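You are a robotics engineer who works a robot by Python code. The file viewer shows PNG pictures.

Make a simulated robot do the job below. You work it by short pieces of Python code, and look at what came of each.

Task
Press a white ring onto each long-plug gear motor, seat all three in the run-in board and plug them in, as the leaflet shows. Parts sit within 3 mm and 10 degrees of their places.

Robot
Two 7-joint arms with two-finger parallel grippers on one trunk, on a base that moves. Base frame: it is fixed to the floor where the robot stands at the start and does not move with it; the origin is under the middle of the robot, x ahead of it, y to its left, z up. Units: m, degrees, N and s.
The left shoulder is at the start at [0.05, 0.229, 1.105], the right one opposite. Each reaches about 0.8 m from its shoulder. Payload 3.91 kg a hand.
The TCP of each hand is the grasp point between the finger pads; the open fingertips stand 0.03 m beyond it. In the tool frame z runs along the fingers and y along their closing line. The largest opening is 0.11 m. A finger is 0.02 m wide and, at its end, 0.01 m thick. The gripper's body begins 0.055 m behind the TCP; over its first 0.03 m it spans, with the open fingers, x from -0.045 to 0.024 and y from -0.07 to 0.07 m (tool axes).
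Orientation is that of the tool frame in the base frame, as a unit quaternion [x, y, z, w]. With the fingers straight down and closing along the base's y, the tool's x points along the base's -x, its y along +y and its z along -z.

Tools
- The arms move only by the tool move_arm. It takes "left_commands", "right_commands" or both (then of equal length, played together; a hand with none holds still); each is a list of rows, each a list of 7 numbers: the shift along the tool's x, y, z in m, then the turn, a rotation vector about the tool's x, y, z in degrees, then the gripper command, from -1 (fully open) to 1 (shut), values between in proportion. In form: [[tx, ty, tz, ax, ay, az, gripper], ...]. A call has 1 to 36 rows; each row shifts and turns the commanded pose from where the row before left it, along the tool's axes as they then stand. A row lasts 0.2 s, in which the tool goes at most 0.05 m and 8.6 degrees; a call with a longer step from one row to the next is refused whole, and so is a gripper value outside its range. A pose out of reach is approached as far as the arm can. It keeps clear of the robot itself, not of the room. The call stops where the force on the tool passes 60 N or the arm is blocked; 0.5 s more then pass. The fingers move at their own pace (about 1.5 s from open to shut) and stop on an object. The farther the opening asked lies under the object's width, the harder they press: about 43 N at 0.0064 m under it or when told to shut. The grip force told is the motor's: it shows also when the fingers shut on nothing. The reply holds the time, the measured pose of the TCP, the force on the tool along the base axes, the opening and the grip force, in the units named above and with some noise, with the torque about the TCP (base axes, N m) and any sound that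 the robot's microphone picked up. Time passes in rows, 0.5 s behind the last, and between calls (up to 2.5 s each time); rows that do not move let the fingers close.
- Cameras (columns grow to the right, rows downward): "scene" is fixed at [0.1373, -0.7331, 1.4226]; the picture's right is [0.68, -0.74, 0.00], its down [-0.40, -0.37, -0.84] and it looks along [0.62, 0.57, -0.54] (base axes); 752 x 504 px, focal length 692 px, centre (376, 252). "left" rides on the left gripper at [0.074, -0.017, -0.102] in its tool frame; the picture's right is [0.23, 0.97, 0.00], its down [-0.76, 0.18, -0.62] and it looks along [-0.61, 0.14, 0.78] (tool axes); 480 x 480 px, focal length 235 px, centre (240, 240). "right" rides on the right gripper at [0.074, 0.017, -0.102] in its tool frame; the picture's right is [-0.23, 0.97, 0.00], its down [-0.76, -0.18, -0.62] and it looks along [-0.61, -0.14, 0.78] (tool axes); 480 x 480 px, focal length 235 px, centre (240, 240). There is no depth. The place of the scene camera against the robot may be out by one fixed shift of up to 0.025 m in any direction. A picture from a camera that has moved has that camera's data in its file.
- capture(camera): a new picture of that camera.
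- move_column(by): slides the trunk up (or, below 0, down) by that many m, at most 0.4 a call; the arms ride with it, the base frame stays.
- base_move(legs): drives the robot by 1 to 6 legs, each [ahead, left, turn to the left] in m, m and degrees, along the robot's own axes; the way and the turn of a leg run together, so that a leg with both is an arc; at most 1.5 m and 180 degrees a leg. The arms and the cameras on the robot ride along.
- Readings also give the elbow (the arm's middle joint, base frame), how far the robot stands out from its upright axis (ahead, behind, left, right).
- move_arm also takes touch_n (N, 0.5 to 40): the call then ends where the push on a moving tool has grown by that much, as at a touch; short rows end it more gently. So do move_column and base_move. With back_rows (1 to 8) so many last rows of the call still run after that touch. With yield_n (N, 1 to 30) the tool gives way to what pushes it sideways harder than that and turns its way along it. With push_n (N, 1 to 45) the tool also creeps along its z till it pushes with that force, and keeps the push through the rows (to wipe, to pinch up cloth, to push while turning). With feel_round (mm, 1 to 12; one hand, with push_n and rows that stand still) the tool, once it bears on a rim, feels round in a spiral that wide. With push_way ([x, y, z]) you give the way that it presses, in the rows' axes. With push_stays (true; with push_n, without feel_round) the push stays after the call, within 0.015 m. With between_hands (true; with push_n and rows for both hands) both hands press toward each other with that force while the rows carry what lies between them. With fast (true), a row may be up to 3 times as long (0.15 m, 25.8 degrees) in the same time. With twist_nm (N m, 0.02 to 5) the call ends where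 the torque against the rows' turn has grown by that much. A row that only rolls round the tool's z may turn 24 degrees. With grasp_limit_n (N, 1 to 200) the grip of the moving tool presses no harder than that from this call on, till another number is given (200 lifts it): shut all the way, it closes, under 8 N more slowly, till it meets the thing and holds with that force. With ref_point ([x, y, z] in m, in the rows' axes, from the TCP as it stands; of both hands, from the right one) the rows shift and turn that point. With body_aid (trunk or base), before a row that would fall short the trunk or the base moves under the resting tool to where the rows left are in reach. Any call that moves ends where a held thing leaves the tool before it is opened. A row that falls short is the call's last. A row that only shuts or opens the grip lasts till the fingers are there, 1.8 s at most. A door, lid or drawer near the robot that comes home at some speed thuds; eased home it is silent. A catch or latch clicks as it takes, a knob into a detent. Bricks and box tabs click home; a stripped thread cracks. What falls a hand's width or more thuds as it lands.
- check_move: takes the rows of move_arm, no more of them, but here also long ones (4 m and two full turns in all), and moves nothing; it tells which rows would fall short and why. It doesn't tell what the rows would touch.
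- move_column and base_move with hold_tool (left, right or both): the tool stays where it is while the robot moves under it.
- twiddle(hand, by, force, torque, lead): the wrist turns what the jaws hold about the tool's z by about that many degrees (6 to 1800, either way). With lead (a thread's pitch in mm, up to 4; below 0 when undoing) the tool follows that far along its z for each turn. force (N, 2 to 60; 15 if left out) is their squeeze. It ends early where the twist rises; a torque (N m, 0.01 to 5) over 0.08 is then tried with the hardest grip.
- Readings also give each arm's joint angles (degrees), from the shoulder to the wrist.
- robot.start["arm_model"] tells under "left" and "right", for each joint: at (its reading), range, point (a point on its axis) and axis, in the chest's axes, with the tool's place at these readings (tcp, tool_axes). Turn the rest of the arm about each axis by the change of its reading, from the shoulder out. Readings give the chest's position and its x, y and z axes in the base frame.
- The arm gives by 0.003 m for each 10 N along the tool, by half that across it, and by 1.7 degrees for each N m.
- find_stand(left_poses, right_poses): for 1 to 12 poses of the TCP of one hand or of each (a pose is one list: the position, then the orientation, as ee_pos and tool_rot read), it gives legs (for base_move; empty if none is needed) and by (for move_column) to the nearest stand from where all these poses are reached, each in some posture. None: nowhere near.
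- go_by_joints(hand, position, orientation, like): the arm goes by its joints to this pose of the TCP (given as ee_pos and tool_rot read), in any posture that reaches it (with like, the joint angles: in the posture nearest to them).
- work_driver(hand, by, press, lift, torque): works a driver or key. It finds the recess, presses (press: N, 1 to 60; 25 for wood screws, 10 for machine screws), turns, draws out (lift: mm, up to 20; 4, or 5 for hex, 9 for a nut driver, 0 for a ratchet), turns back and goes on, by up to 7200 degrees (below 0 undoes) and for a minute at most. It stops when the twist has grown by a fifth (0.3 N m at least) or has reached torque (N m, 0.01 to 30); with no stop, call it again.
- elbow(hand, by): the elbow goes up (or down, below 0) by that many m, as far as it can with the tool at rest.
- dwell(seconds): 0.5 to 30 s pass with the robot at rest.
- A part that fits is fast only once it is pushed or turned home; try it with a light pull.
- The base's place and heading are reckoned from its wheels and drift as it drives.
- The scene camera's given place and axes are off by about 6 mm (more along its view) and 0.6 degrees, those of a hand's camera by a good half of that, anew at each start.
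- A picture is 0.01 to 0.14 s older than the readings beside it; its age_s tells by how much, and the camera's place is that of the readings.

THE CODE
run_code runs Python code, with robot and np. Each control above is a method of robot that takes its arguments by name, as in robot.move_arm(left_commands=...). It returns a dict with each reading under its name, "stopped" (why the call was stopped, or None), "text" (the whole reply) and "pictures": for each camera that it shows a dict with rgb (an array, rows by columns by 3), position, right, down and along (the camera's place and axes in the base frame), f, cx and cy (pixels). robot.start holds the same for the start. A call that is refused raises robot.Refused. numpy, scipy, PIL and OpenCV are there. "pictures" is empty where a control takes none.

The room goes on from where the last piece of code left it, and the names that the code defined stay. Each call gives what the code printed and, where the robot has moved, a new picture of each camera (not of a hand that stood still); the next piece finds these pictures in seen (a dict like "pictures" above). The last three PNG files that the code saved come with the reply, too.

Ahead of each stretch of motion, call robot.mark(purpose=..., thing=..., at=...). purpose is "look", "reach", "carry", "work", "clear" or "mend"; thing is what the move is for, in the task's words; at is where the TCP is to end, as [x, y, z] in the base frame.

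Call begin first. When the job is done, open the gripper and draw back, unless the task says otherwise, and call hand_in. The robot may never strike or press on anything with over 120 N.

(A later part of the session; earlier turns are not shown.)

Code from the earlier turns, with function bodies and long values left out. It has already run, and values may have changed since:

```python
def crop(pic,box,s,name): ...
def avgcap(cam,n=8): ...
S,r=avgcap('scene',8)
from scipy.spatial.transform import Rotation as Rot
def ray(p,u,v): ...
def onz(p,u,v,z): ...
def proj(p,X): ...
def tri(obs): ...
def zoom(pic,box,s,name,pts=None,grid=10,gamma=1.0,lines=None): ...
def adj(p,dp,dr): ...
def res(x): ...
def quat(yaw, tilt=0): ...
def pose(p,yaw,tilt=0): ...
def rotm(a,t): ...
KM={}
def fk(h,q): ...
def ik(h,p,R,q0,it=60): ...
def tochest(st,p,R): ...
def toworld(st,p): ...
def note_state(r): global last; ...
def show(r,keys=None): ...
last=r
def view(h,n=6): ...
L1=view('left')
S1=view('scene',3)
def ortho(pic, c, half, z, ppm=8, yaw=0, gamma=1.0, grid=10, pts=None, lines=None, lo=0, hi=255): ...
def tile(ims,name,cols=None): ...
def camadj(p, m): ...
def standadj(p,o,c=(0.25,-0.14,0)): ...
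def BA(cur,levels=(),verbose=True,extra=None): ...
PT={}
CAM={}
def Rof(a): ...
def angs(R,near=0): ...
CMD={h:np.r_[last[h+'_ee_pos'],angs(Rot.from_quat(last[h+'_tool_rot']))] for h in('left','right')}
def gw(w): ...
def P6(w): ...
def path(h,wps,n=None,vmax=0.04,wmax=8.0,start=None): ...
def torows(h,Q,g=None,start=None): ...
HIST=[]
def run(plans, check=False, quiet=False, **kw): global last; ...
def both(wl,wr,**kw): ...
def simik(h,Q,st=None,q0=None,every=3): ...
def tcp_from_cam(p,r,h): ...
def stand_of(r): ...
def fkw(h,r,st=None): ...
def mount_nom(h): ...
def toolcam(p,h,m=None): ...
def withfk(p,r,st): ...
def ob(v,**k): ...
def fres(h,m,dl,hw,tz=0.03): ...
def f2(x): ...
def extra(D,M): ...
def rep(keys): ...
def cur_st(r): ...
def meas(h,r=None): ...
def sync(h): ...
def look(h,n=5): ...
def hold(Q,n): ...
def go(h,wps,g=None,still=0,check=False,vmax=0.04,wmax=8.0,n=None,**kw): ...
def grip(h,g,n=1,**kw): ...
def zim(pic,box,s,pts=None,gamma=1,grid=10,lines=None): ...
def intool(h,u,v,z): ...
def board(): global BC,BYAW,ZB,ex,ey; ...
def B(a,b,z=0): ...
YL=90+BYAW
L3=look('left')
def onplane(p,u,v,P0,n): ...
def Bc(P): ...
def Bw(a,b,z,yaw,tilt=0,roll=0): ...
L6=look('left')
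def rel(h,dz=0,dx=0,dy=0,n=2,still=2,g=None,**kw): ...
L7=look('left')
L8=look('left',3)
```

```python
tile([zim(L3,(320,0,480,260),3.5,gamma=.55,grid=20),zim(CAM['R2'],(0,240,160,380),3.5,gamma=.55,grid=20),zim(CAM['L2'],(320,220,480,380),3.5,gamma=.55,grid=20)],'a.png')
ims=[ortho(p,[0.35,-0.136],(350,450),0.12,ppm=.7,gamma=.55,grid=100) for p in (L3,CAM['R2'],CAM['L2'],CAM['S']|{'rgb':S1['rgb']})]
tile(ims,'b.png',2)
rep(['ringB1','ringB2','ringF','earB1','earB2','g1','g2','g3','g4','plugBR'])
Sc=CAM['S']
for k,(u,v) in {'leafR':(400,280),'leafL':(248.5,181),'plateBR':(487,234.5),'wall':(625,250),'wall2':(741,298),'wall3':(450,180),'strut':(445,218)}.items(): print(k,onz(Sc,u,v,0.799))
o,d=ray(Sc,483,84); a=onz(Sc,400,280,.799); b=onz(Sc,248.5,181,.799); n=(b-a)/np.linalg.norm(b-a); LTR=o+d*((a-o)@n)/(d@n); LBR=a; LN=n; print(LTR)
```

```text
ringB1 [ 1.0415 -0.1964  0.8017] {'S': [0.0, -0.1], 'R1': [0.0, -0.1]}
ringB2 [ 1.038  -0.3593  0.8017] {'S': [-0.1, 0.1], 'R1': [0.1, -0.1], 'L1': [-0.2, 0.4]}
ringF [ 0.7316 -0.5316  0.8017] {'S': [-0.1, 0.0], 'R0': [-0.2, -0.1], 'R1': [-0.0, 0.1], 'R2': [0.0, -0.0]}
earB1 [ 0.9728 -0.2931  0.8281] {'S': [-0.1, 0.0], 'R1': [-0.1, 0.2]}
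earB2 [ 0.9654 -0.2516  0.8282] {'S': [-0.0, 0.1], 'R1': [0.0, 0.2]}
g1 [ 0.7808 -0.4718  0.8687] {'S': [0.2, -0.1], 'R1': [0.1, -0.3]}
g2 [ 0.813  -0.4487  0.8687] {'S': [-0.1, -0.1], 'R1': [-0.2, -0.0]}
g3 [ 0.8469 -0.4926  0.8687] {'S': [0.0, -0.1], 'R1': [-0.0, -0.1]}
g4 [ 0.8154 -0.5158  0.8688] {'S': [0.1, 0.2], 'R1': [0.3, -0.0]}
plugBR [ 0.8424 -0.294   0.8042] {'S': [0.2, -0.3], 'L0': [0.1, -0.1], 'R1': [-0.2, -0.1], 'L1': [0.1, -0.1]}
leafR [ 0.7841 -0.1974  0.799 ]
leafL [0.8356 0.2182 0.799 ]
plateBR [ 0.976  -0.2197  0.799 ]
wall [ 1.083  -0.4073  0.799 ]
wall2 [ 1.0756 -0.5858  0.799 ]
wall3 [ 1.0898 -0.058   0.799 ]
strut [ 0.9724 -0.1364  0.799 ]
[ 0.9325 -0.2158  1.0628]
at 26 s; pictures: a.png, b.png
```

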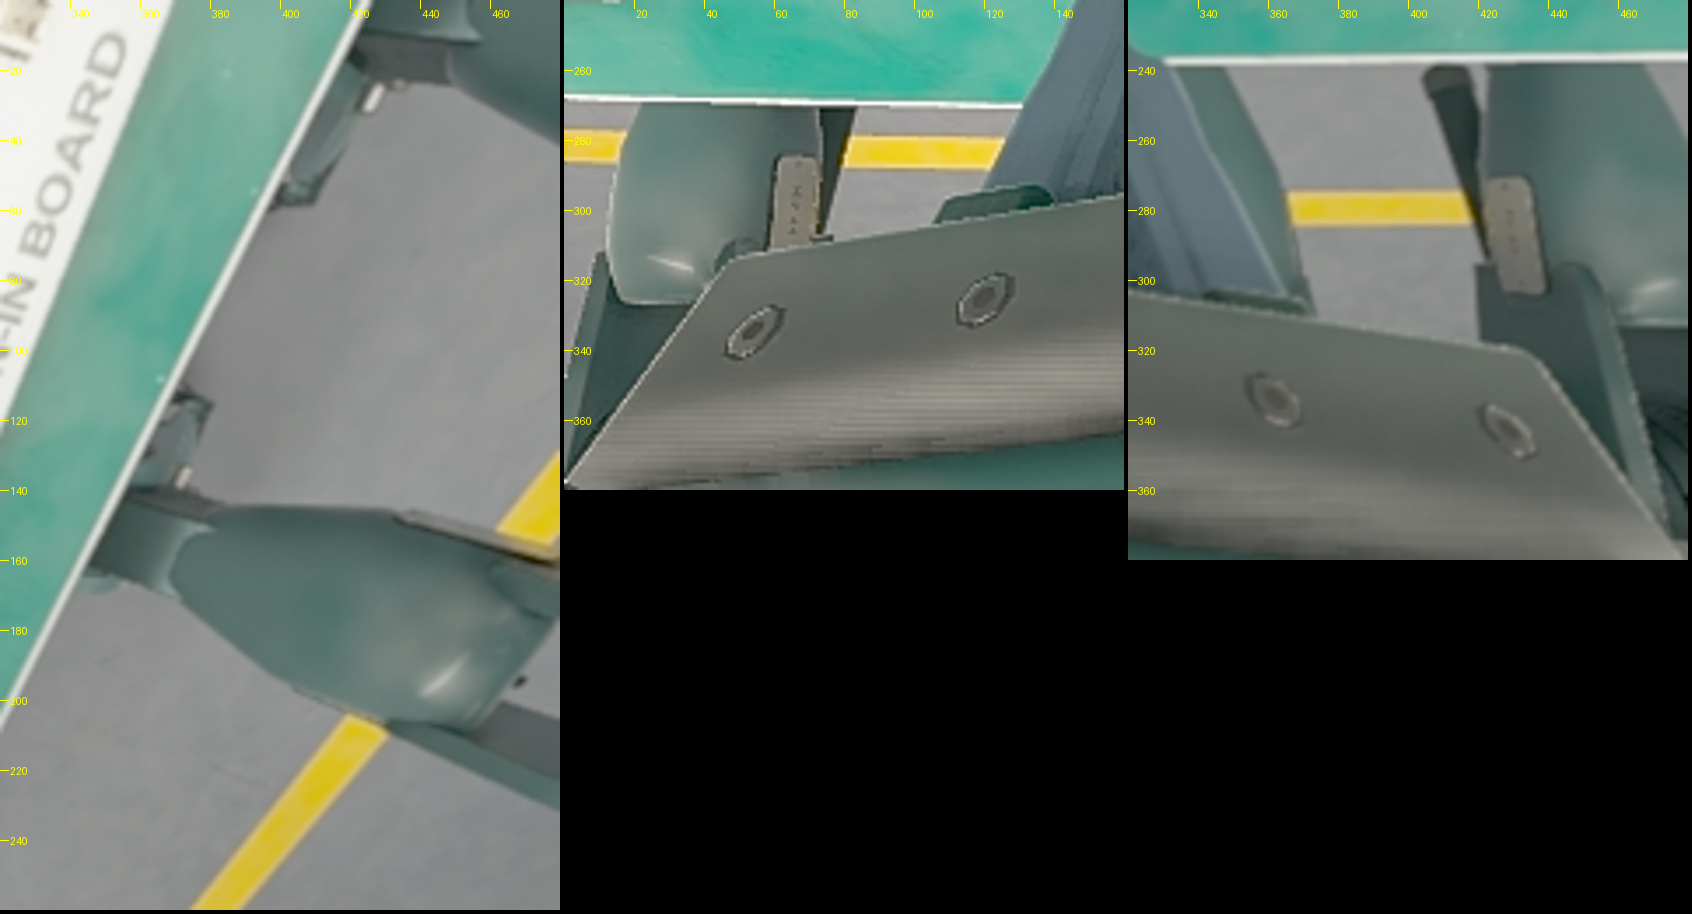

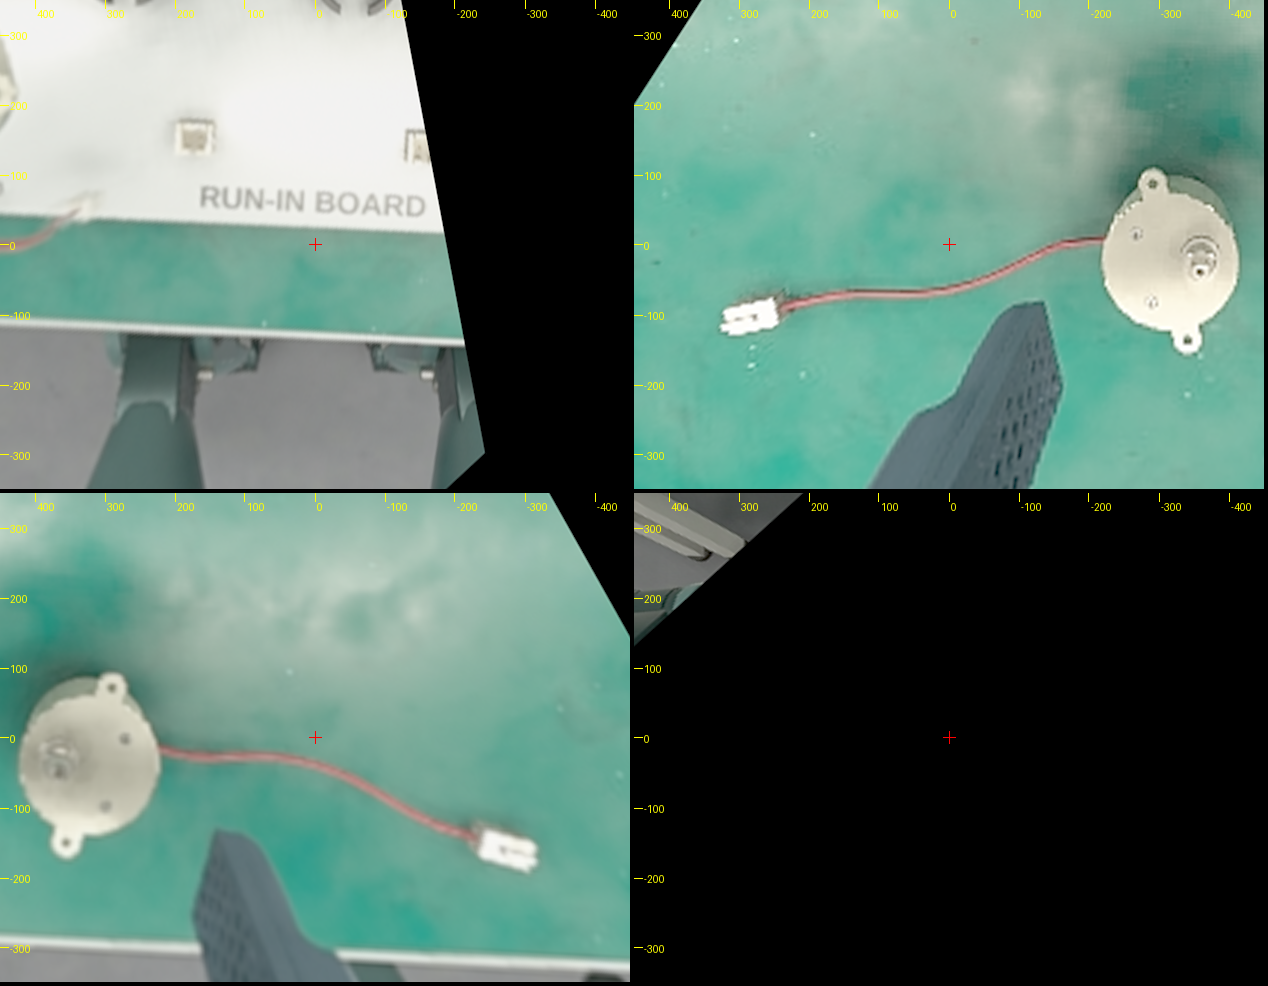

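```python
tile([zim(S,(0,150,160,300),5,gamma=.5,grid=20),zim(S,(280,350,440,500),5,gamma=.5,grid=20)],'a.png')
tile([zim(L1,(0,180,140,300),5,gamma=.8,grid=20),zim(L1,(340,200,480,360),5,gamma=.8,grid=20)],'b.png')
tile([zim(S,(590,220,752,340),5,gamma=.8,grid=20),zim(S,(200,0,360,130),5,gamma=.8,grid=20)],'c.png')
```

```text
at 26 s; pictures: a.png, b.png, c.png
```

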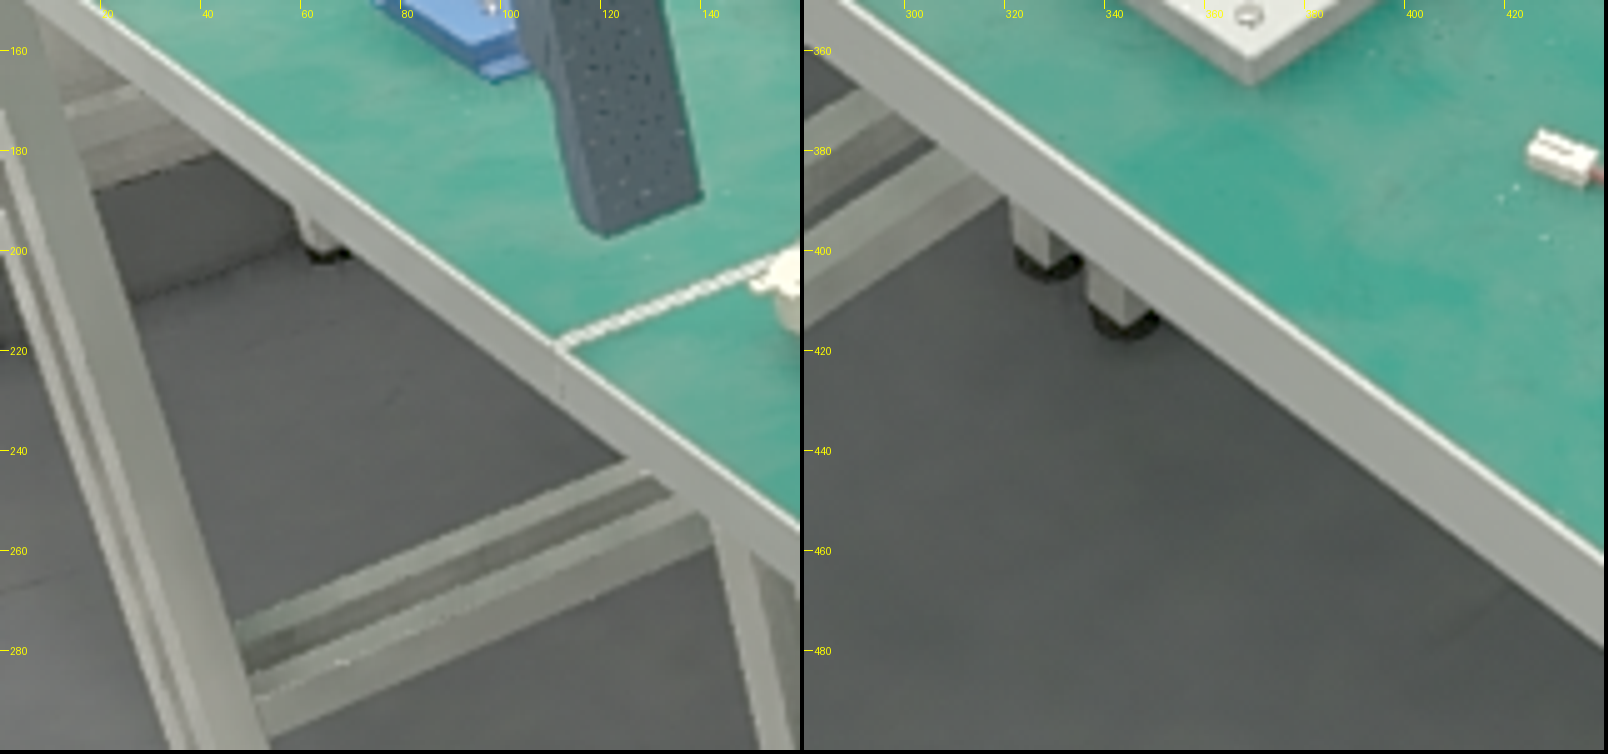

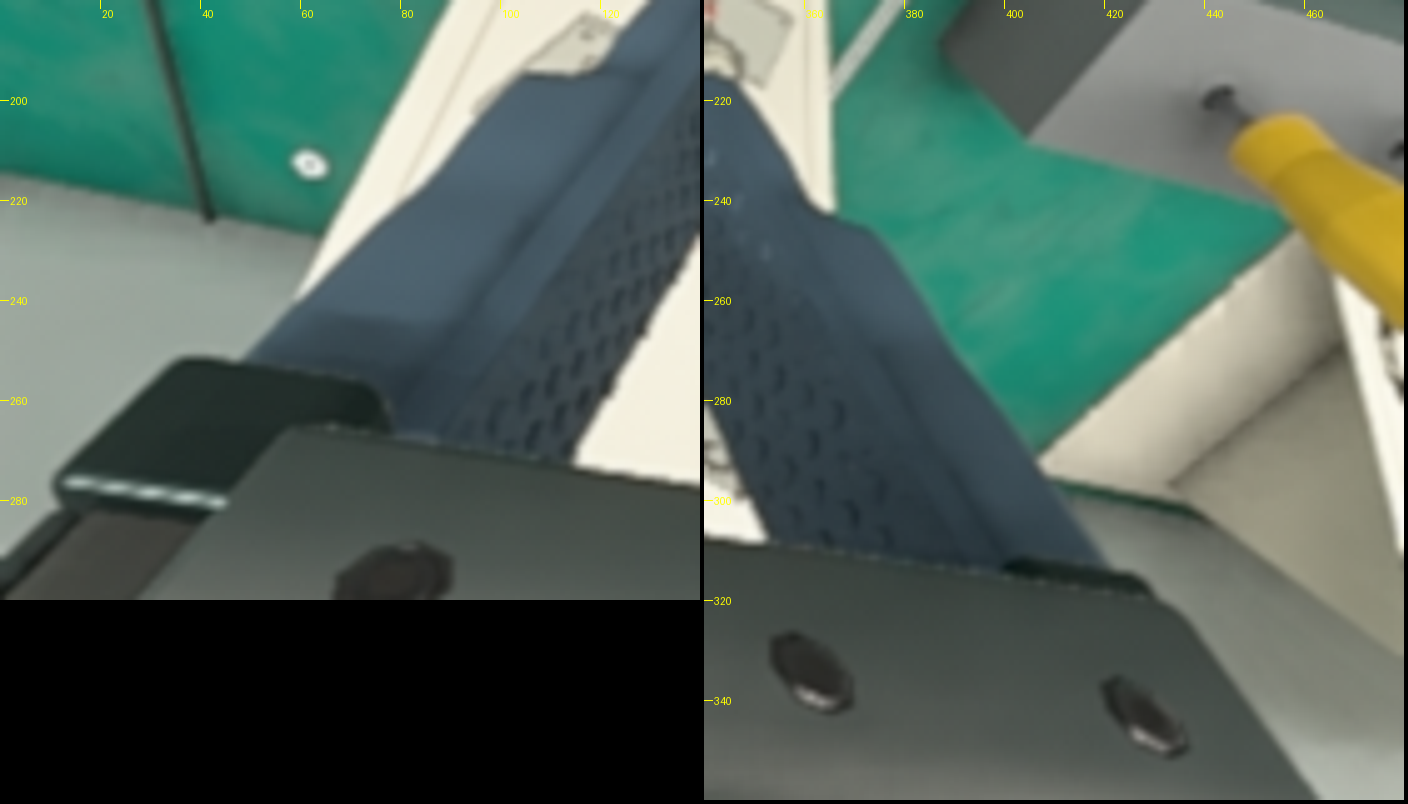

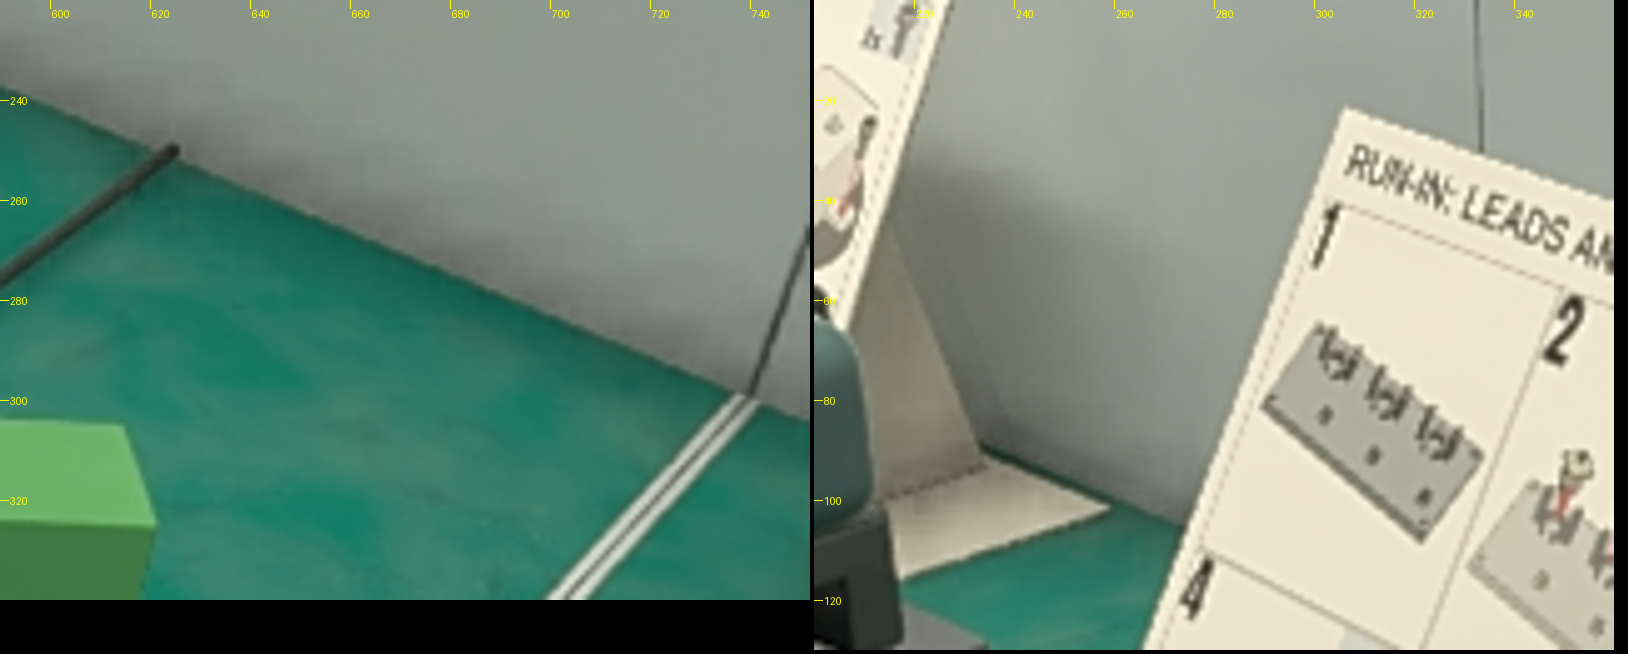

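```python
robot.mark(purpose='clear',thing='left long-plug gear motor',at=[0.60,0.13,1.0])
grip('left',gw(.05),quiet=True); sync('left')
p=CMD['left']
go('left',[[p[0],p[1],0.895,YL],[0.69,-0.01,0.965,YL],[0.60,0.13,1.0,YL]])
L9=look('left')
sync('right')
mF=(PT['earF1']+PT['earF2'])/2; print(mF)
robot.mark(purpose='reach',thing='front long-plug gear motor',at=[mF[0],mF[1],0.8435])
go('right',[[mF[0],mF[1],0.868,-167.5],[mF[0],mF[1],0.8435,-167.5]],g=gw(.052),vmax=0.015)
Ra=look('right')
grip('right',1.0,grasp_limit_n=30)
Rb=look('right')
tile([zim(Ra,(150,150,320,270),5),zim(Rb,(150,150,320,270),5)],'a.png',1)
```

```text
left rows 10 meas-cmd [-2.49 -0.25  2.53  0.34  0.3  -0.07]
t 28.8 stopped None
left [0.5967 0.1288 0.9998] ypr [87.73  0.24  0.08] F [-0.4, -1.2, 0.6] M [0.03, 0.01, 0.0] w 0.0499 gf 0.0 q [112.4, 68.2, -96.7, 126.5, -74.7, 96.2, -33.8] elb [0.4256, 0.3725, 1.1535]
  | left joints allow a turn about the tool's z of: [140.0, -210.0]
[ 0.6726 -0.4926  0.8281]
right rows 6 meas-cmd [ 0.57 -0.47 -0.44 -0.06  0.05 -0.07]
t 30.3 stopped None
right [ 0.6727 -0.4939  0.8414] ypr [-167.48   -0.01    0.11] F [-0.2, -0.5, 0.2] M [0.0, 0.02, -0.02] w 0.0527 gf 0.0 q [-45.9, 135.5, 10.6, 106.6, -64.0, 42.9, 16.5] elb [0.4794, -0.5779, 1.247]
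  | right joints allow a turn about the tool's z of: [160.0, -190.0]
right rows 1 meas-cmd [ 0.41 -0.9   0.17  0.05  0.14 -0.09]
t 31.5 stopped None
right [ 0.6721 -0.4945  0.8411] ypr [-167.48    0.11    0.01] F [-0.1, 0.0, -0.4] M [0.02, -0.02, 0.02] w 0.0337 gf 27.3 q [-45.7, 135.4, 10.5, 106.7, -64.1, 42.9, 16.4] elb [0.4747, -0.5798, 1.2434]
  | right joints allow a turn about the tool's z of: [160.0, -190.0]
at 32 s; pictures: scene, right, left, a.png
```

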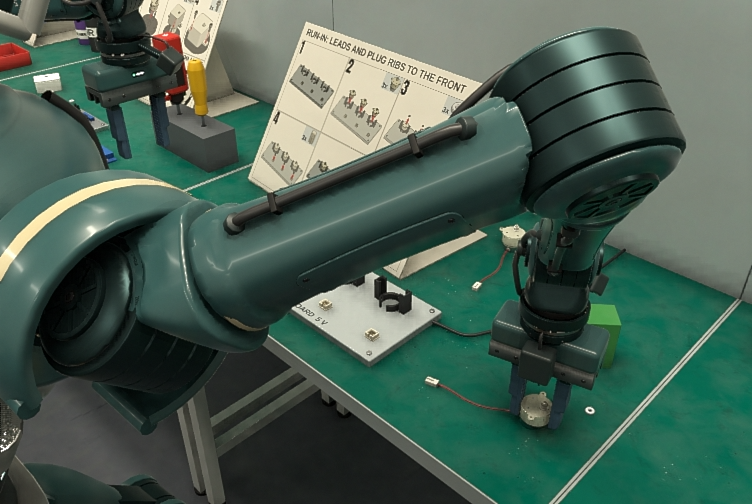

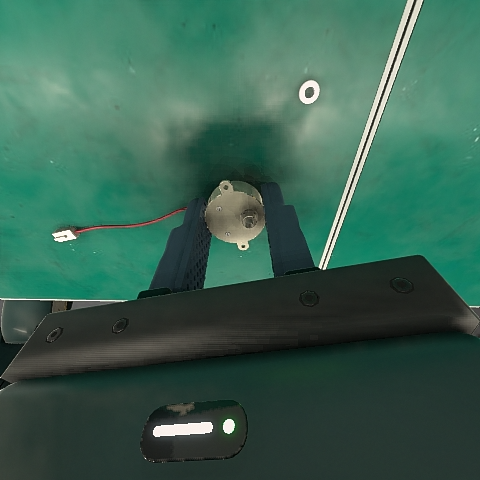

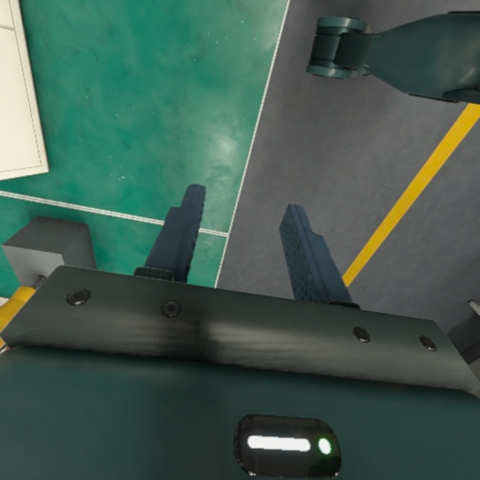

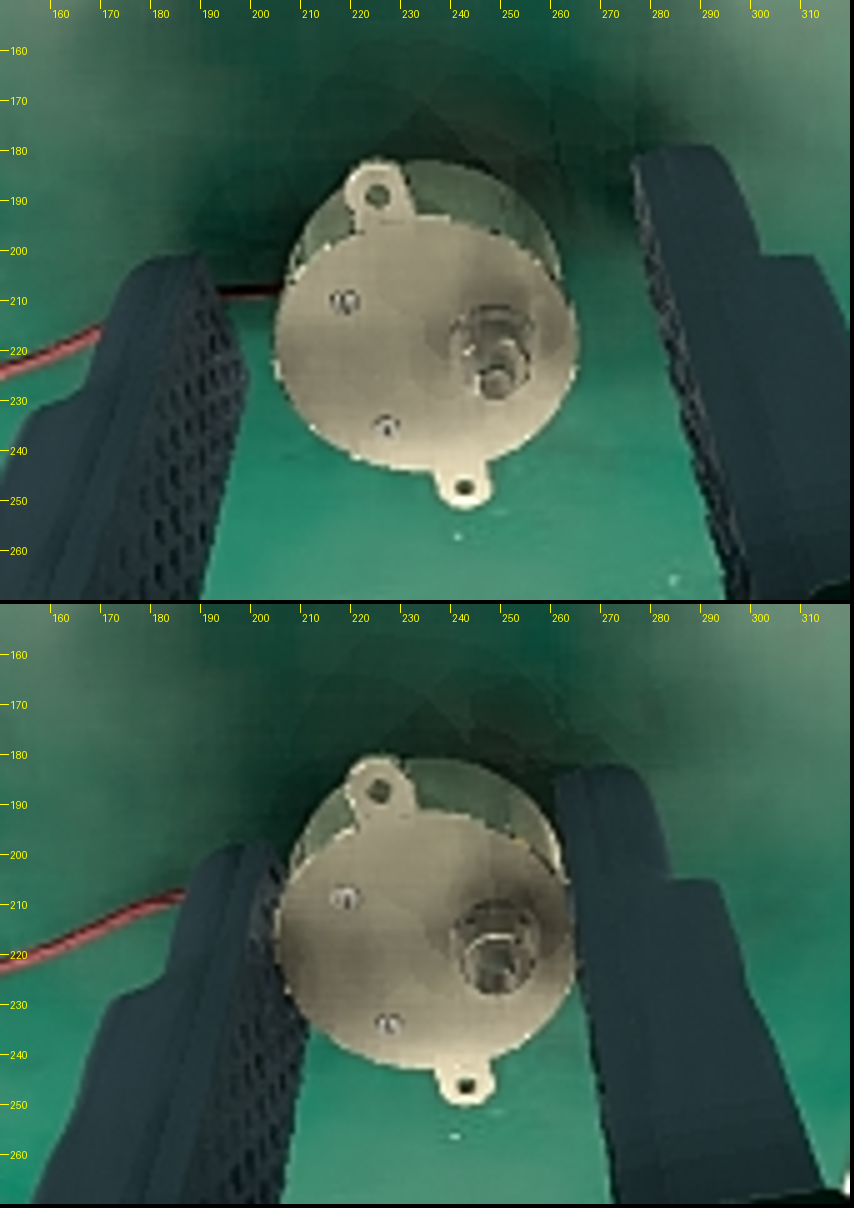

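```python
def fkfull(h,r):
    p,R,_,_=fk(h,r[h+'_joint angles']); A=Rot.from_matrix(np.array(r['chest axes']).T)
    return A.apply(p)+r['chest position'],A*Rot.from_matrix(R)
for q in HIST: print(q['time_s'],q['chest position'],[((fkfull(h,q)[0]-q[h+'_ee_pos'])*1000).round(1).tolist() for h in('left','right')])
def earsin(h,uv1,uv2,sp=0.0408):
    zs=np.linspace(0.005,0.025,201); d=[np.linalg.norm(intool(h,*uv1,z)-intool(h,*uv2,z)) for z in zs]; z=np.interp(sp,d,zs)
    a,b=intool(h,*uv1,z),intool(h,*uv2,z); return (a+b)/2,np.degrees(np.arctan2((a-b)[1],(a-b)[0]))
print(earsin('right',(226,187.2),(243.3,246.2)),Rb['tcp'])
zin=Rb['tcp'][2]-0.8281; a,b=intool('right',226,187.2,zin),intool('right',243.3,246.2,zin); print(zin,(a+b)/2,a-b)
print('knee',tri([(L9,312,45),(Sc,178,495)]))
for z in(.3,.4,.5,.6): print(z,onz(L9,312,45,z),onz(Sc,178,495,z))
sync('right'); YR=-90+BYAW
WPS=[[CMD['right'][0],CMD['right'][1],0.885,-167.5],[0.655,-0.42,0.965,-145],Bw(-48,-60,175,YR-10),Bw(-45,0,152,YR)]
Q=path('right',WPS); simik('right',Q); run({'right':(Q,None)},check=True)
```

```text
7.5 [0.2535, -0.1363, 1.1053] [[1.7, 0.9, 0.8], [0.8, 0.7, -1.1]]
9.0 [0.2534, -0.1363, 1.1053] [[-0.3, 0.9, -1.0], [0.8, 0.4, -0.7]]
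10.1 [0.2534, -0.1364, 1.1053] [[-0.1, 1.0, -0.9], [0.8, 0.3, -0.6]]
13.3 [0.2523, -0.137, 1.1046] [[0.5, 0.1, 0.4], [-0.4, -0.5, -0.3]]
16.7 [0.2523, -0.137, 1.1047] [[-0.1, -0.2, 0.4], [-0.4, -0.6, -0.2]]
19.5 [0.2523, -0.137, 1.1046] [[-0.4, -0.5, -0.1], [-0.2, -0.5, -0.2]]
20.6 [0.2521, -0.1363, 1.1038] [[0.9, 0.8, -1.3], [1.9, 0.7, -1.4]]
21.5 [0.2523, -0.1363, 1.1037] [[0.5, 0.7, -1.7], [1.6, 0.6, -1.9]]
22.8 [0.2521, -0.1369, 1.1038] [[-0.8, 0.4, -1.7], [-0.1, -0.2, -1.8]]
23.9 [0.2522, -0.1369, 1.1039] [[0.2, 0.9, -0.4], [-0.2, -0.2, -1.5]]
25.7 [0.252, -0.1369, 1.1037] [[-1.4, -1.0, -1.0], [-0.0, -0.2, -1.8]]
26.3 [0.2522, -0.1369, 1.1038] [[-1.1, -0.5, -0.1], [-0.2, -0.2, -1.6]]
28.8 [0.252, -0.1373, 1.1041] [[-0.6, -0.1, 1.6], [-0.3, -0.5, -0.5]]
30.3 [0.2521, -0.1373, 1.1041] [[-0.7, 0.1, 1.5], [-0.8, -0.1, 0.5]]
31.5 [0.252, -0.1373, 1.1041] [[-0.7, 0.1, 1.6], [-0.5, 0.0, 1.5]]
(array([ 0.0006, -0.    ,  0.0127]), np.float64(0.16648135263653582)) [ 0.673  -0.4935  0.8437]
0.015568047726142509 [-0.0013 -0.0005  0.0156] [0.0418 0.0001 0.    ]
knee (array([0.4656, 0.0071, 0.4343]), [array([-0.8, -1.2]), array([-1.8,  0.2])])
0.3 [ 0.4326 -0.001   0.3   ] [0.5129 0.1085 0.3   ]
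0.4 [0.4554 0.0062 0.4   ] [0.4793 0.0316 0.4   ]
0.5 [0.4781 0.0133 0.5   ] [ 0.4456 -0.0452  0.5   ]
0.6 [0.5008 0.0205 0.6   ] [ 0.412  -0.1221  0.6   ]
0 [   0.673   -0.493    0.853 -167.473    0.1     -0.066] [-44. 135.  11. 107. -63.  44.  16.] 0.0 [ 0.474 -0.581  1.25 ]
3 [   0.663   -0.459    0.942 -156.333    0.       0.   ] [-31. 136.  15. 112. -58.  57.   8.] 0.0 [ 0.435 -0.579  1.288]
6 [   0.649   -0.367    0.975 -133.016    0.       0.   ] [-32. 143.  28. 117. -55.  59.  -1.] 0.0 [ 0.454 -0.545  1.309]
9 [   0.641   -0.252    0.985 -111.083    0.       0.   ] [-57. 146.  65. 115. -67.  75.   3.] 0.0 [ 0.532 -0.523  1.244]
10 [   0.64    -0.213    0.986 -104.182    0.       0.   ] [-65. 146.  76. 115. -71.  80.   1.] 0.0202 [ 0.549 -0.522  1.213]
11 [  0.641  -0.175   0.979 -97.645   0.      0.   ] [-65. 146.  76. 116. -72.  76.  -4.] 0.0519 [ 0.549 -0.522  1.213]
12 [  0.644  -0.152   0.967 -93.801   0.      0.   ] [-65. 146.  74. 117. -73.  73.  -7.] 0.0732 [ 0.549 -0.522  1.212]
13 [  0.645  -0.144   0.963 -92.553   0.      0.   ] [-65. 146.  74. 118. -73.  71.  -8.] 0.0803 [ 0.549 -0.522  1.212]
right hand would fall short: row 11, 12, 13, 14 (row 11: joint 1, 2 at its end (1 is at the shoulder); short by 0.018 m and 3.0 degrees; another posture of the arm reaches the last pose; with body_aid the robot looks for a place from which the rows are in reach)
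at 32 s; pictures: scene
```

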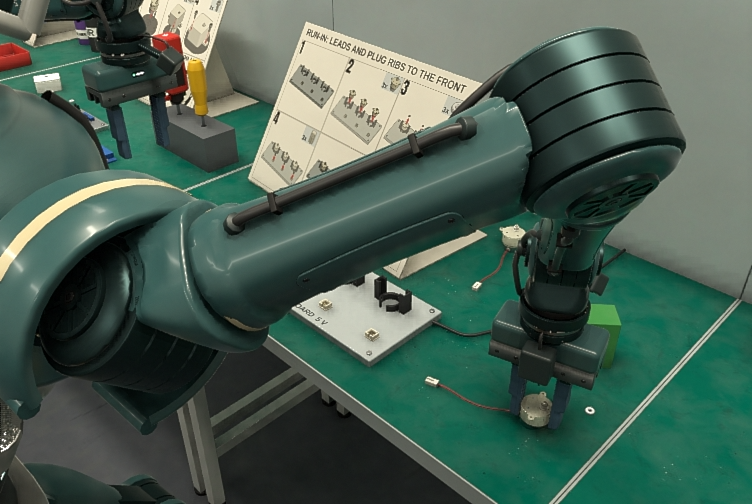

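```python
rng=np.random.default_rng(0)
def allik(h,w,st,n=150):
    m=KM[h]; out=[]; p,R=tochest(st,w[:3],Rof(P6(w)[3:]).as_matrix())
    for i in range(n):
        q,e=ik(h,p,R,rng.uniform(m['rng'][:,0],m['rng'][:,1]),it=50)
        if e<3e-4: out.append(q)
    return np.array(out)
st=cur_st(last)
wT=Bw(-45,0,185,YR); sols=allik('right',wT,st)
sols=sols[np.argsort([fk('right',q)[2][3][2] for q in sols])]
for q in sols[::4]: print(q.round(0),toworld(st,fk('right',q)[2][3]).round(3))
```

```text
[ 81.  13. -65. 102. -94. 114.  -1.] [ 0.608 -0.417  1.066]
[ 83.  14. -68. 102. -92. 112.  -1.] [ 0.609 -0.422  1.077]
[ 88.  16. -73. 102. -88. 107.  -1.] [ 0.608 -0.43   1.1  ]
[ 93.  17. -78. 102. -85. 102.  -1.] [ 0.607 -0.435  1.123]
[100.  18. -86. 102. -80.  95.  -2.] [ 0.601 -0.44   1.157]
[111.  18. -98. 102. -71.  84.  -5.] [ 0.588 -0.438  1.209]
[ 121.   15. -109.  102.  118.  -75.  171.] [ 0.57  -0.427  1.255]
[ 129.   12. -118.  102.  126.  -68.  166.] [ 0.551 -0.41   1.289]
[ 136.    7. -127.  102.  -44.   61.  -21.] [ 0.527 -0.385  1.321]
[ 150.   -6. -143.  102.  163.  -51.  139.] [ 0.473 -0.317  1.361]
at 32 s; pictures: none, as the robot has not moved
```

```python
def jpath(h,q0,q1,st,n=11,pr=True):
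    out=[]
    for t in np.linspace(0,1,n):
        q=q0+(q1-q0)*t; p,R,pts,_=fk(h,q); Rz=Rot.from_euler('z',st[2],degrees=True).as_matrix()
        tilt=np.degrees(np.arccos(-R[2,2])); out.append(np.r_[toworld(st,p),tilt,toworld(st,pts[3])])
        if pr: print(round(t,2),out[-1].round(3))
    return np.array(out)
def track(h,Q,st,q):
    for w in Q: q,e=ik(h,*tochest(st,w[:3],Rof(w[3:]).as_matrix()),q)
    return q,e
for w0 in ([0.66,-0.49,0.99,-160],[0.62,-0.52,0.99,-160],[0.60,-0.55,1.0,-160]):
    q0,e=track('right',path('right',[w0]),st,last['right_joint angles']); print('start',w0,q0.round(0),e)
    for seed in([88,16,-73,102,-88,107,-1],[100,18,-86,102,-80,95,-2],[111,18,-98,102,-71,84,-5]):
        q1,e=ik('right',*tochest(st,wT[:3],Rof(wT[3:]).as_matrix()),seed)
        o=jpath('right',q0,q1,st,pr=False); print(q1.round(0),'maxtilt',o[:,3].max().round(0),'minz',o[:,2].min().round(3),'mid',o[5].round(3))
q0,e=track('right',path('right',[[0.66,-0.49,0.99,-160]]),st,last['right_joint angles'])
jpath('right',q0,np.array([100,18,-86,102,-80,95,-2.]),st);
```

```text
start [0.66, -0.49, 0.99, -160] [-21. 133.  11. 110. -55.  65.   5.] 5.212879010359323e-07
[ 88.  16. -73. 102. -88. 107.  -1.] maxtilt 34.0 minz 0.906 mid [ 0.645 -0.457  0.906 31.916  0.372 -0.66   1.036]
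[100.  18. -86. 102. -80.  95.  -2.] maxtilt 38.0 minz 0.918 mid [ 0.656 -0.441  0.918 36.369  0.375 -0.661  1.045]
[111.  18. -98. 102. -71.  84.  -5.] maxtilt 43.0 minz 0.93 mid [ 0.667 -0.421  0.93  41.503  0.382 -0.661  1.049]
start [0.62, -0.52, 0.99, -160] [ -9. 128.   0. 116. -58.  66.   2.] 3.3255356190330865e-07
[ 88.  16. -73. 102. -88. 107.  -1.] maxtilt 32.0 minz 0.91 mid [ 0.643 -0.43   0.91  30.872  0.387 -0.656  1.032]
[100.  18. -86. 102. -80.  95.  -2.] maxtilt 36.0 minz 0.922 mid [ 0.652 -0.413  0.922 35.298  0.39  -0.657  1.042]
[111.  18. -98. 102. -71.  84.  -5.] maxtilt 41.0 minz 0.931 mid [ 0.66  -0.392  0.934 40.284  0.397 -0.656  1.048]
start [0.6, -0.55, 1.0, -160] [  1. 126.  -9. 116. -59.  69.  -3.] 5.301435375779806e-07
[ 88.  16. -73. 102. -88. 107.  -1.] maxtilt 30.0 minz 0.914 mid [ 0.643 -0.424  0.914 29.669  0.396 -0.653  1.035]
[100.  18. -86. 102. -80.  95.  -2.] maxtilt 34.0 minz 0.925 mid [ 0.651 -0.408  0.925 33.965  0.399 -0.655  1.045]
[111.  18. -98. 102. -71.  84.  -5.] maxtilt 39.0 minz 0.932 mid [ 0.659 -0.387  0.936 38.782  0.405 -0.654  1.052]
0.0 [ 0.66  -0.49   0.99   0.     0.401 -0.59   1.296]
0.1 [ 0.643 -0.538  0.992  6.776  0.351 -0.63   1.26 ]
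0.2 [ 0.629 -0.555  0.975 14.706  0.321 -0.658  1.208]
0.3 [ 0.628 -0.543  0.949 23.061  0.314 -0.673  1.147]
0.4 [ 0.64  -0.503  0.927 30.656  0.334 -0.674  1.089]
0.5 [ 0.657 -0.442  0.919 36.102  0.376 -0.661  1.045]
0.6 [ 0.672 -0.371  0.925 38.041  0.431 -0.636  1.022]
0.7 [ 0.678 -0.298  0.943 35.453  0.492 -0.599  1.025]
0.8 [ 0.673 -0.233  0.964 27.923  0.546 -0.553  1.052]
0.9 [ 0.661 -0.181  0.983 15.678  0.585 -0.499  1.1  ]
1.0 [ 0.649 -0.145  0.998  0.817  0.601 -0.44   1.159]
at 32 s; pictures: none, as the robot has not moved
```

```python
robot.mark(purpose='carry',thing='front long-plug gear motor',at=list(B(35,0,44)))
p=CMD['right']
go('right',[[p[0],p[1],0.885,-167.5],[0.65,-0.485,1.04,-155]])
wT=P6(Bw(-45,0,205,YR))
q1,e=ik('right',*tochest(cur_st(last),wT[:3],Rof(wT[3:]).as_matrix()),[105,18,-92,102,-75,90,-3]); print(q1,e)
o=jpath('right',np.array(last['right_joint angles']),q1,cur_st(last),pr=False); print(o[:,2].round(3))
try:
    r=robot.go_by_joints(hand='right',position=[float(v) for v in wT[:3]],orientation=[float(v) for v in Rof(wT[3:]).as_quat()],like=[float(v) for v in q1])
    last=r; HIST.append(r); CMD['right']=wT; show(r,['right']); sync('right'); print(CMD['right'],wT)
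    R3=look('right')
except robot.Refused as e: print('refused',e)
```

```text
right rows 8 meas-cmd [-0.68  1.28 -0.19  0.13 -0.06  0.22]
t 33.5 stopped None
right [ 0.6477 -0.4849  1.0378] ypr [-154.93   -0.09   -0.14] F [0.5, -0.1, -0.3] M [0.0, -0.02, 0.02] w 0.0337 gf 27.2 q [-14.9, 132.4, 13.6, 109.2, -51.8, 73.1, -0.7] elb [0.3781, -0.5888, 1.3017]
  | right joints allow a turn about the tool's z of: [180.0, -180.0]
[106.7997  17.8663 -90.4227 101.0607 -73.3986  91.5694  -3.8227] 1.9739335955389136e-06
[1.04  1.038 1.017 0.99  0.968 0.96  0.966 0.981 0.998 1.009 1.016]
refused it found no way there; nothing moved
at 34 s; pictures: scene, right
```

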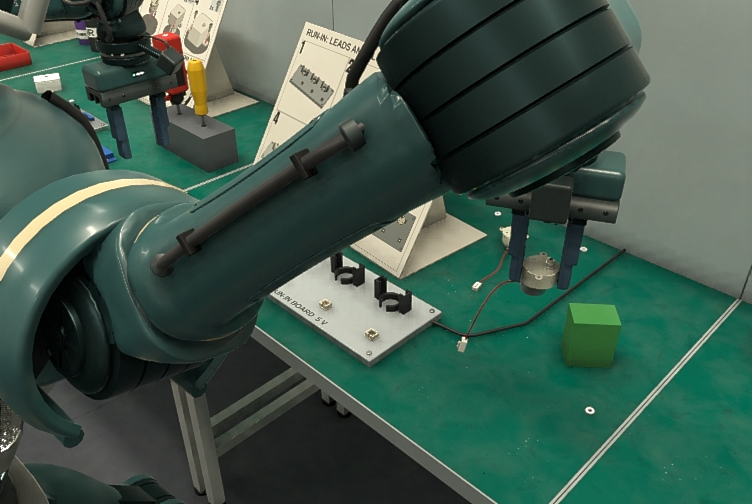

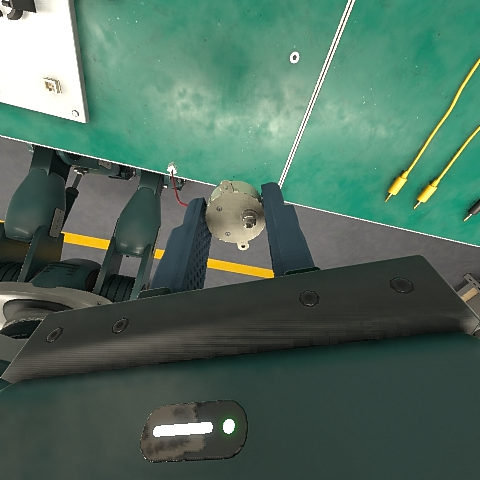

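```python
R3=look('right'); st=cur_st(last); q0=np.array(last['right_joint angles'])
for zz in(165,180,195):
  for seed in([100,18,-86,102,-80,95,-2],[111,18,-98,102,-71,84,-5],[121,15,-109,102,-62,75,-9],[129,12,-118,102,-54,68,-14]):
    wT=P6(Bw(-45,0,zz,YR)); q1,e=ik('right',*tochest(st,wT[:3],Rof(wT[3:]).as_matrix()),seed)
    o=jpath('right',q0,q1,st,n=21,pr=False); a,b=o[0,:3],o[-1,:3]; u=(b-a)/np.linalg.norm(b-a)
    t=np.clip((o[:,:3]-a)@u,0,np.linalg.norm(b-a)); dev=np.linalg.norm(o[:,:3]-a-np.outer(t,u),axis=1).max()
    print(zz,q1.round(0),'dip',(wT[2]-o[:,2].min()).round(3),'min at',o[o[:,2].argmin(),:4].round(3),'dev',dev.round(3),'tilt',o[:,3].max().round())
zoom(R3,(0,120,200,360),5,'a.png',gamma=.6,grid=20)
```

```text
165 [ 98.  18. -87. 103. -82.  93.  -2.] dip 0.045 min at [ 0.662 -0.408  0.931 36.905] dev 0.097 tilt 37.0
165 [ 109.   17. -100.  103.  -73.   82.   -4.] dip 0.031 min at [ 0.664 -0.42   0.945 40.99 ] dev 0.085 tilt 42.0
165 [ 119.   15. -111.  103.  -64.   73.   -8.] dip 0.019 min at [ 0.665 -0.433  0.957 44.356] dev 0.075 tilt 48.0
165 [ 127.   11. -120.  103.  -56.   65.  -13.] dip 0.011 min at [ 0.672 -0.411  0.965 49.558] dev 0.067 tilt 53.0
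180 [ 99.  18. -86. 102. -80.  94.  -2.] dip 0.051 min at [ 0.663 -0.409  0.94  37.512] dev 0.092 tilt 38.0
180 [110.  17. -99. 102. -71.  84.  -5.] dip 0.038 min at [ 0.665 -0.422  0.953 41.489] dev 0.08 tilt 43.0
180 [ 120.   15. -110.  102.  -63.   74.   -9.] dip 0.027 min at [ 0.665 -0.435  0.964 44.708] dev 0.07 tilt 48.0
180 [ 128.   12. -119.  102.  -55.   67.  -14.] dip 0.019 min at [ 0.672 -0.413  0.972 49.765] dev 0.064 tilt 53.0
195 [101.  18. -85. 102. -79.  96.  -2.] dip 0.057 min at [ 0.665 -0.409  0.949 38.124] dev 0.086 tilt 38.0
195 [112.  18. -98. 102. -70.  85.  -5.] dip 0.045 min at [ 0.666 -0.423  0.961 41.994] dev 0.075 tilt 43.0
195 [ 122.   15. -109.  102.  -61.   76.   -9.] dip 0.035 min at [ 0.666 -0.437  0.971 45.066] dev 0.067 tilt 48.0
195 [ 129.   12. -117.  102.  -53.   69.  -14.] dip 0.027 min at [ 0.662 -0.453  0.979 46.432] dev 0.063 tilt 53.0
at 34 s; pictures: a.png
```

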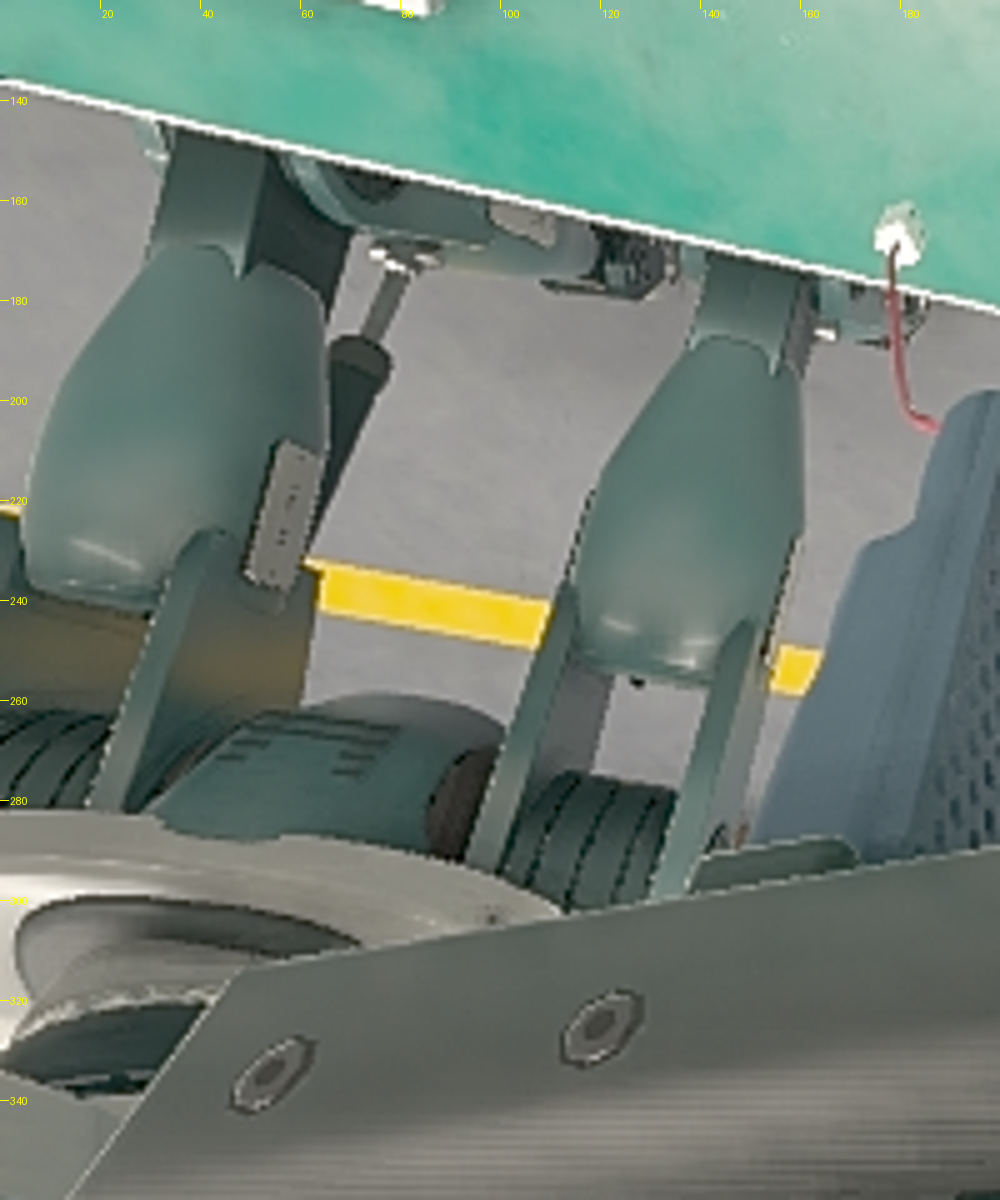

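```python
for zz,like in((180,[110,17,-99,102,-71,84,-5]),(180,[120,15,-110,102,-63,74,-9]),(165,[119,15,-111,103,-64,73,-8])):
    wT=P6(Bw(-45,0,zz,YR))
    try:
        r=robot.go_by_joints(hand='right',position=[float(v) for v in wT[:3]],orientation=[float(v) for v in Rof(wT[3:]).as_quat()],like=[float(v) for v in like])
        last=r; HIST.append(r); CMD['right']=wT; show(r,['right']); sync('right'); print(CMD['right'],wT)
        R4=look('right'); break
    except robot.Refused as e: print('refused',zz,e)
```

```text
refused 180 it found no way there; nothing moved
refused 180 it found no way there; nothing moved
refused 165 it found no way there; nothing moved
at 34 s; pictures: scene
```

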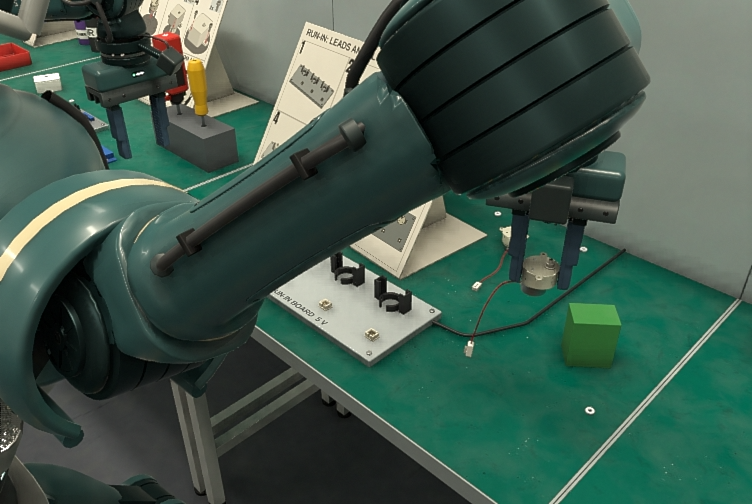

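```python
st=cur_st(last); q0=np.array(last['right_joint angles']); cands=[]
for w in([0.645,-0.25,0.985,-105],[0.645,-0.30,0.985,-120],[0.64,-0.35,0.985,-130]):
  for seed in([88,16,-73,102,-88,107,-1],[100,18,-86,102,-80,95,-2],[111,18,-98,102,-71,84,-5],[121,15,-109,102,-62,75,-9]):
    wT=P6(w); q1,e=ik('right',*tochest(st,wT[:3],Rof(wT[3:]).as_matrix()),seed)
    o=jpath('right',q0,q1,st,n=21,pr=False)
    dip=wT[2]-o[:,2].min(); print(w,q1.round(0),'dip',dip.round(3),'tilt',o[:,3].max().round())
    if dip<0.045: cands.append((wT,q1))
def gbj(h,wT,like):
    global last
    r=robot.go_by_joints(hand=h,position=[float(v) for v in wT[:3]],orientation=[float(v) for v in Rof(wT[3:]).as_quat()],like=[float(v) for v in like])
    last=r; HIST.append(r); CMD[h]=wT; show(r,[h]); sync(h); print(CMD[h],wT)
for wT,q1 in cands:
    try: gbj('right',wT,q1); break
    except robot.Refused as e: print('refused',wT,q1.round(),e)
```

```text
[0.645, -0.25, 0.985, -105] [ 85.  35. -70. 114. -87. 107.   4.] dip 0.046 tilt 26.0
[0.645, -0.25, 0.985, -105] [ 99.  38. -87. 114. -80.  95.   2.] dip 0.037 tilt 30.0
[0.645, -0.25, 0.985, -105] [ 112.   37. -102.  114.  -73.   84.   -0.] dip 0.03 tilt 35.0
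[0.645, -0.25, 0.985, -105] [ 124.   33. -116.  114.  -66.   74.   -4.] dip 0.023 tilt 41.0
[0.645, -0.3, 0.985, -120] [ 84.  44. -69. 117. -86. 107.  12.] dip 0.038 tilt 22.0
[0.645, -0.3, 0.985, -120] [ 99.  47. -87. 117. -80.  95.  11.] dip 0.033 tilt 26.0
[0.645, -0.3, 0.985, -120] [ 114.   46. -105.  117.  -74.   85.    9.] dip 0.029 tilt 31.0
[0.645, -0.3, 0.985, -120] [ 128.   41. -121.  117.  -67.   75.    5.] dip 0.026 tilt 37.0
[0.64, -0.35, 0.985, -130] [ 83.  54. -67. 119. -86. 107.  16.] dip 0.03 tilt 18.0
[0.64, -0.35, 0.985, -130] [100.  56. -88. 119. -80.  96.  14.] dip 0.029 tilt 22.0
[0.64, -0.35, 0.985, -130] [ 116.   55. -107.  119.  -75.   87.   12.] dip 0.029 tilt 28.0
[0.64, -0.35, 0.985, -130] [ 131.   50. -125.  119.  -69.   77.    9.] dip 0.028 tilt 34.0
refused [   0.645   -0.25     0.985 -105.       0.       0.   ] [ 99.  38. -87. 114. -80.  95.   2.] it found no way there; nothing moved
refused [   0.645   -0.25     0.985 -105.       0.       0.   ] [ 112.   37. -102.  114.  -73.   84.   -0.] it found no way there; nothing moved
refused [   0.645   -0.25     0.985 -105.       0.       0.   ] [ 124.   33. -116.  114.  -66.   74.   -4.] it found no way there; nothing moved
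refused [   0.645   -0.3      0.985 -120.       0.       0.   ] [ 84.  44. -69. 117. -86. 107.  12.] it found no way there; nothing moved
refused [   0.645   -0.3      0.985 -120.       0.       0.   ] [ 99.  47. -87. 117. -80.  95.  11.] it found no way there; nothing moved
refused [   0.645   -0.3      0.985 -120.       0.       0.   ] [ 114.   46. -105.  117.  -74.   85.    9.] it found no way there; nothing moved
refused [   0.645   -0.3      0.985 -120.       0.       0.   ] [ 128.   41. -121.  117.  -67.   75.    5.] it found no way there; nothing moved
refused [   0.64    -0.35     0.985 -130.       0.       0.   ] [ 83.  54. -67. 119. -86. 107.  16.] it found no way there; nothing moved
refused [   0.64    -0.35     0.985 -130.       0.       0.   ] [100.  56. -88. 119. -80.  96.  14.] it found no way there; nothing moved
refused [   0.64    -0.35     0.985 -130.       0.       0.   ] [ 116.   55. -107.  119.  -75.   87.   12.] it found no way there; nothing moved
refused [   0.64    -0.35     0.985 -130.       0.       0.   ] [ 131.   50. -125.  119.  -69.   77.    9.] it found no way there; nothing moved
at 34 s; pictures: scene
```

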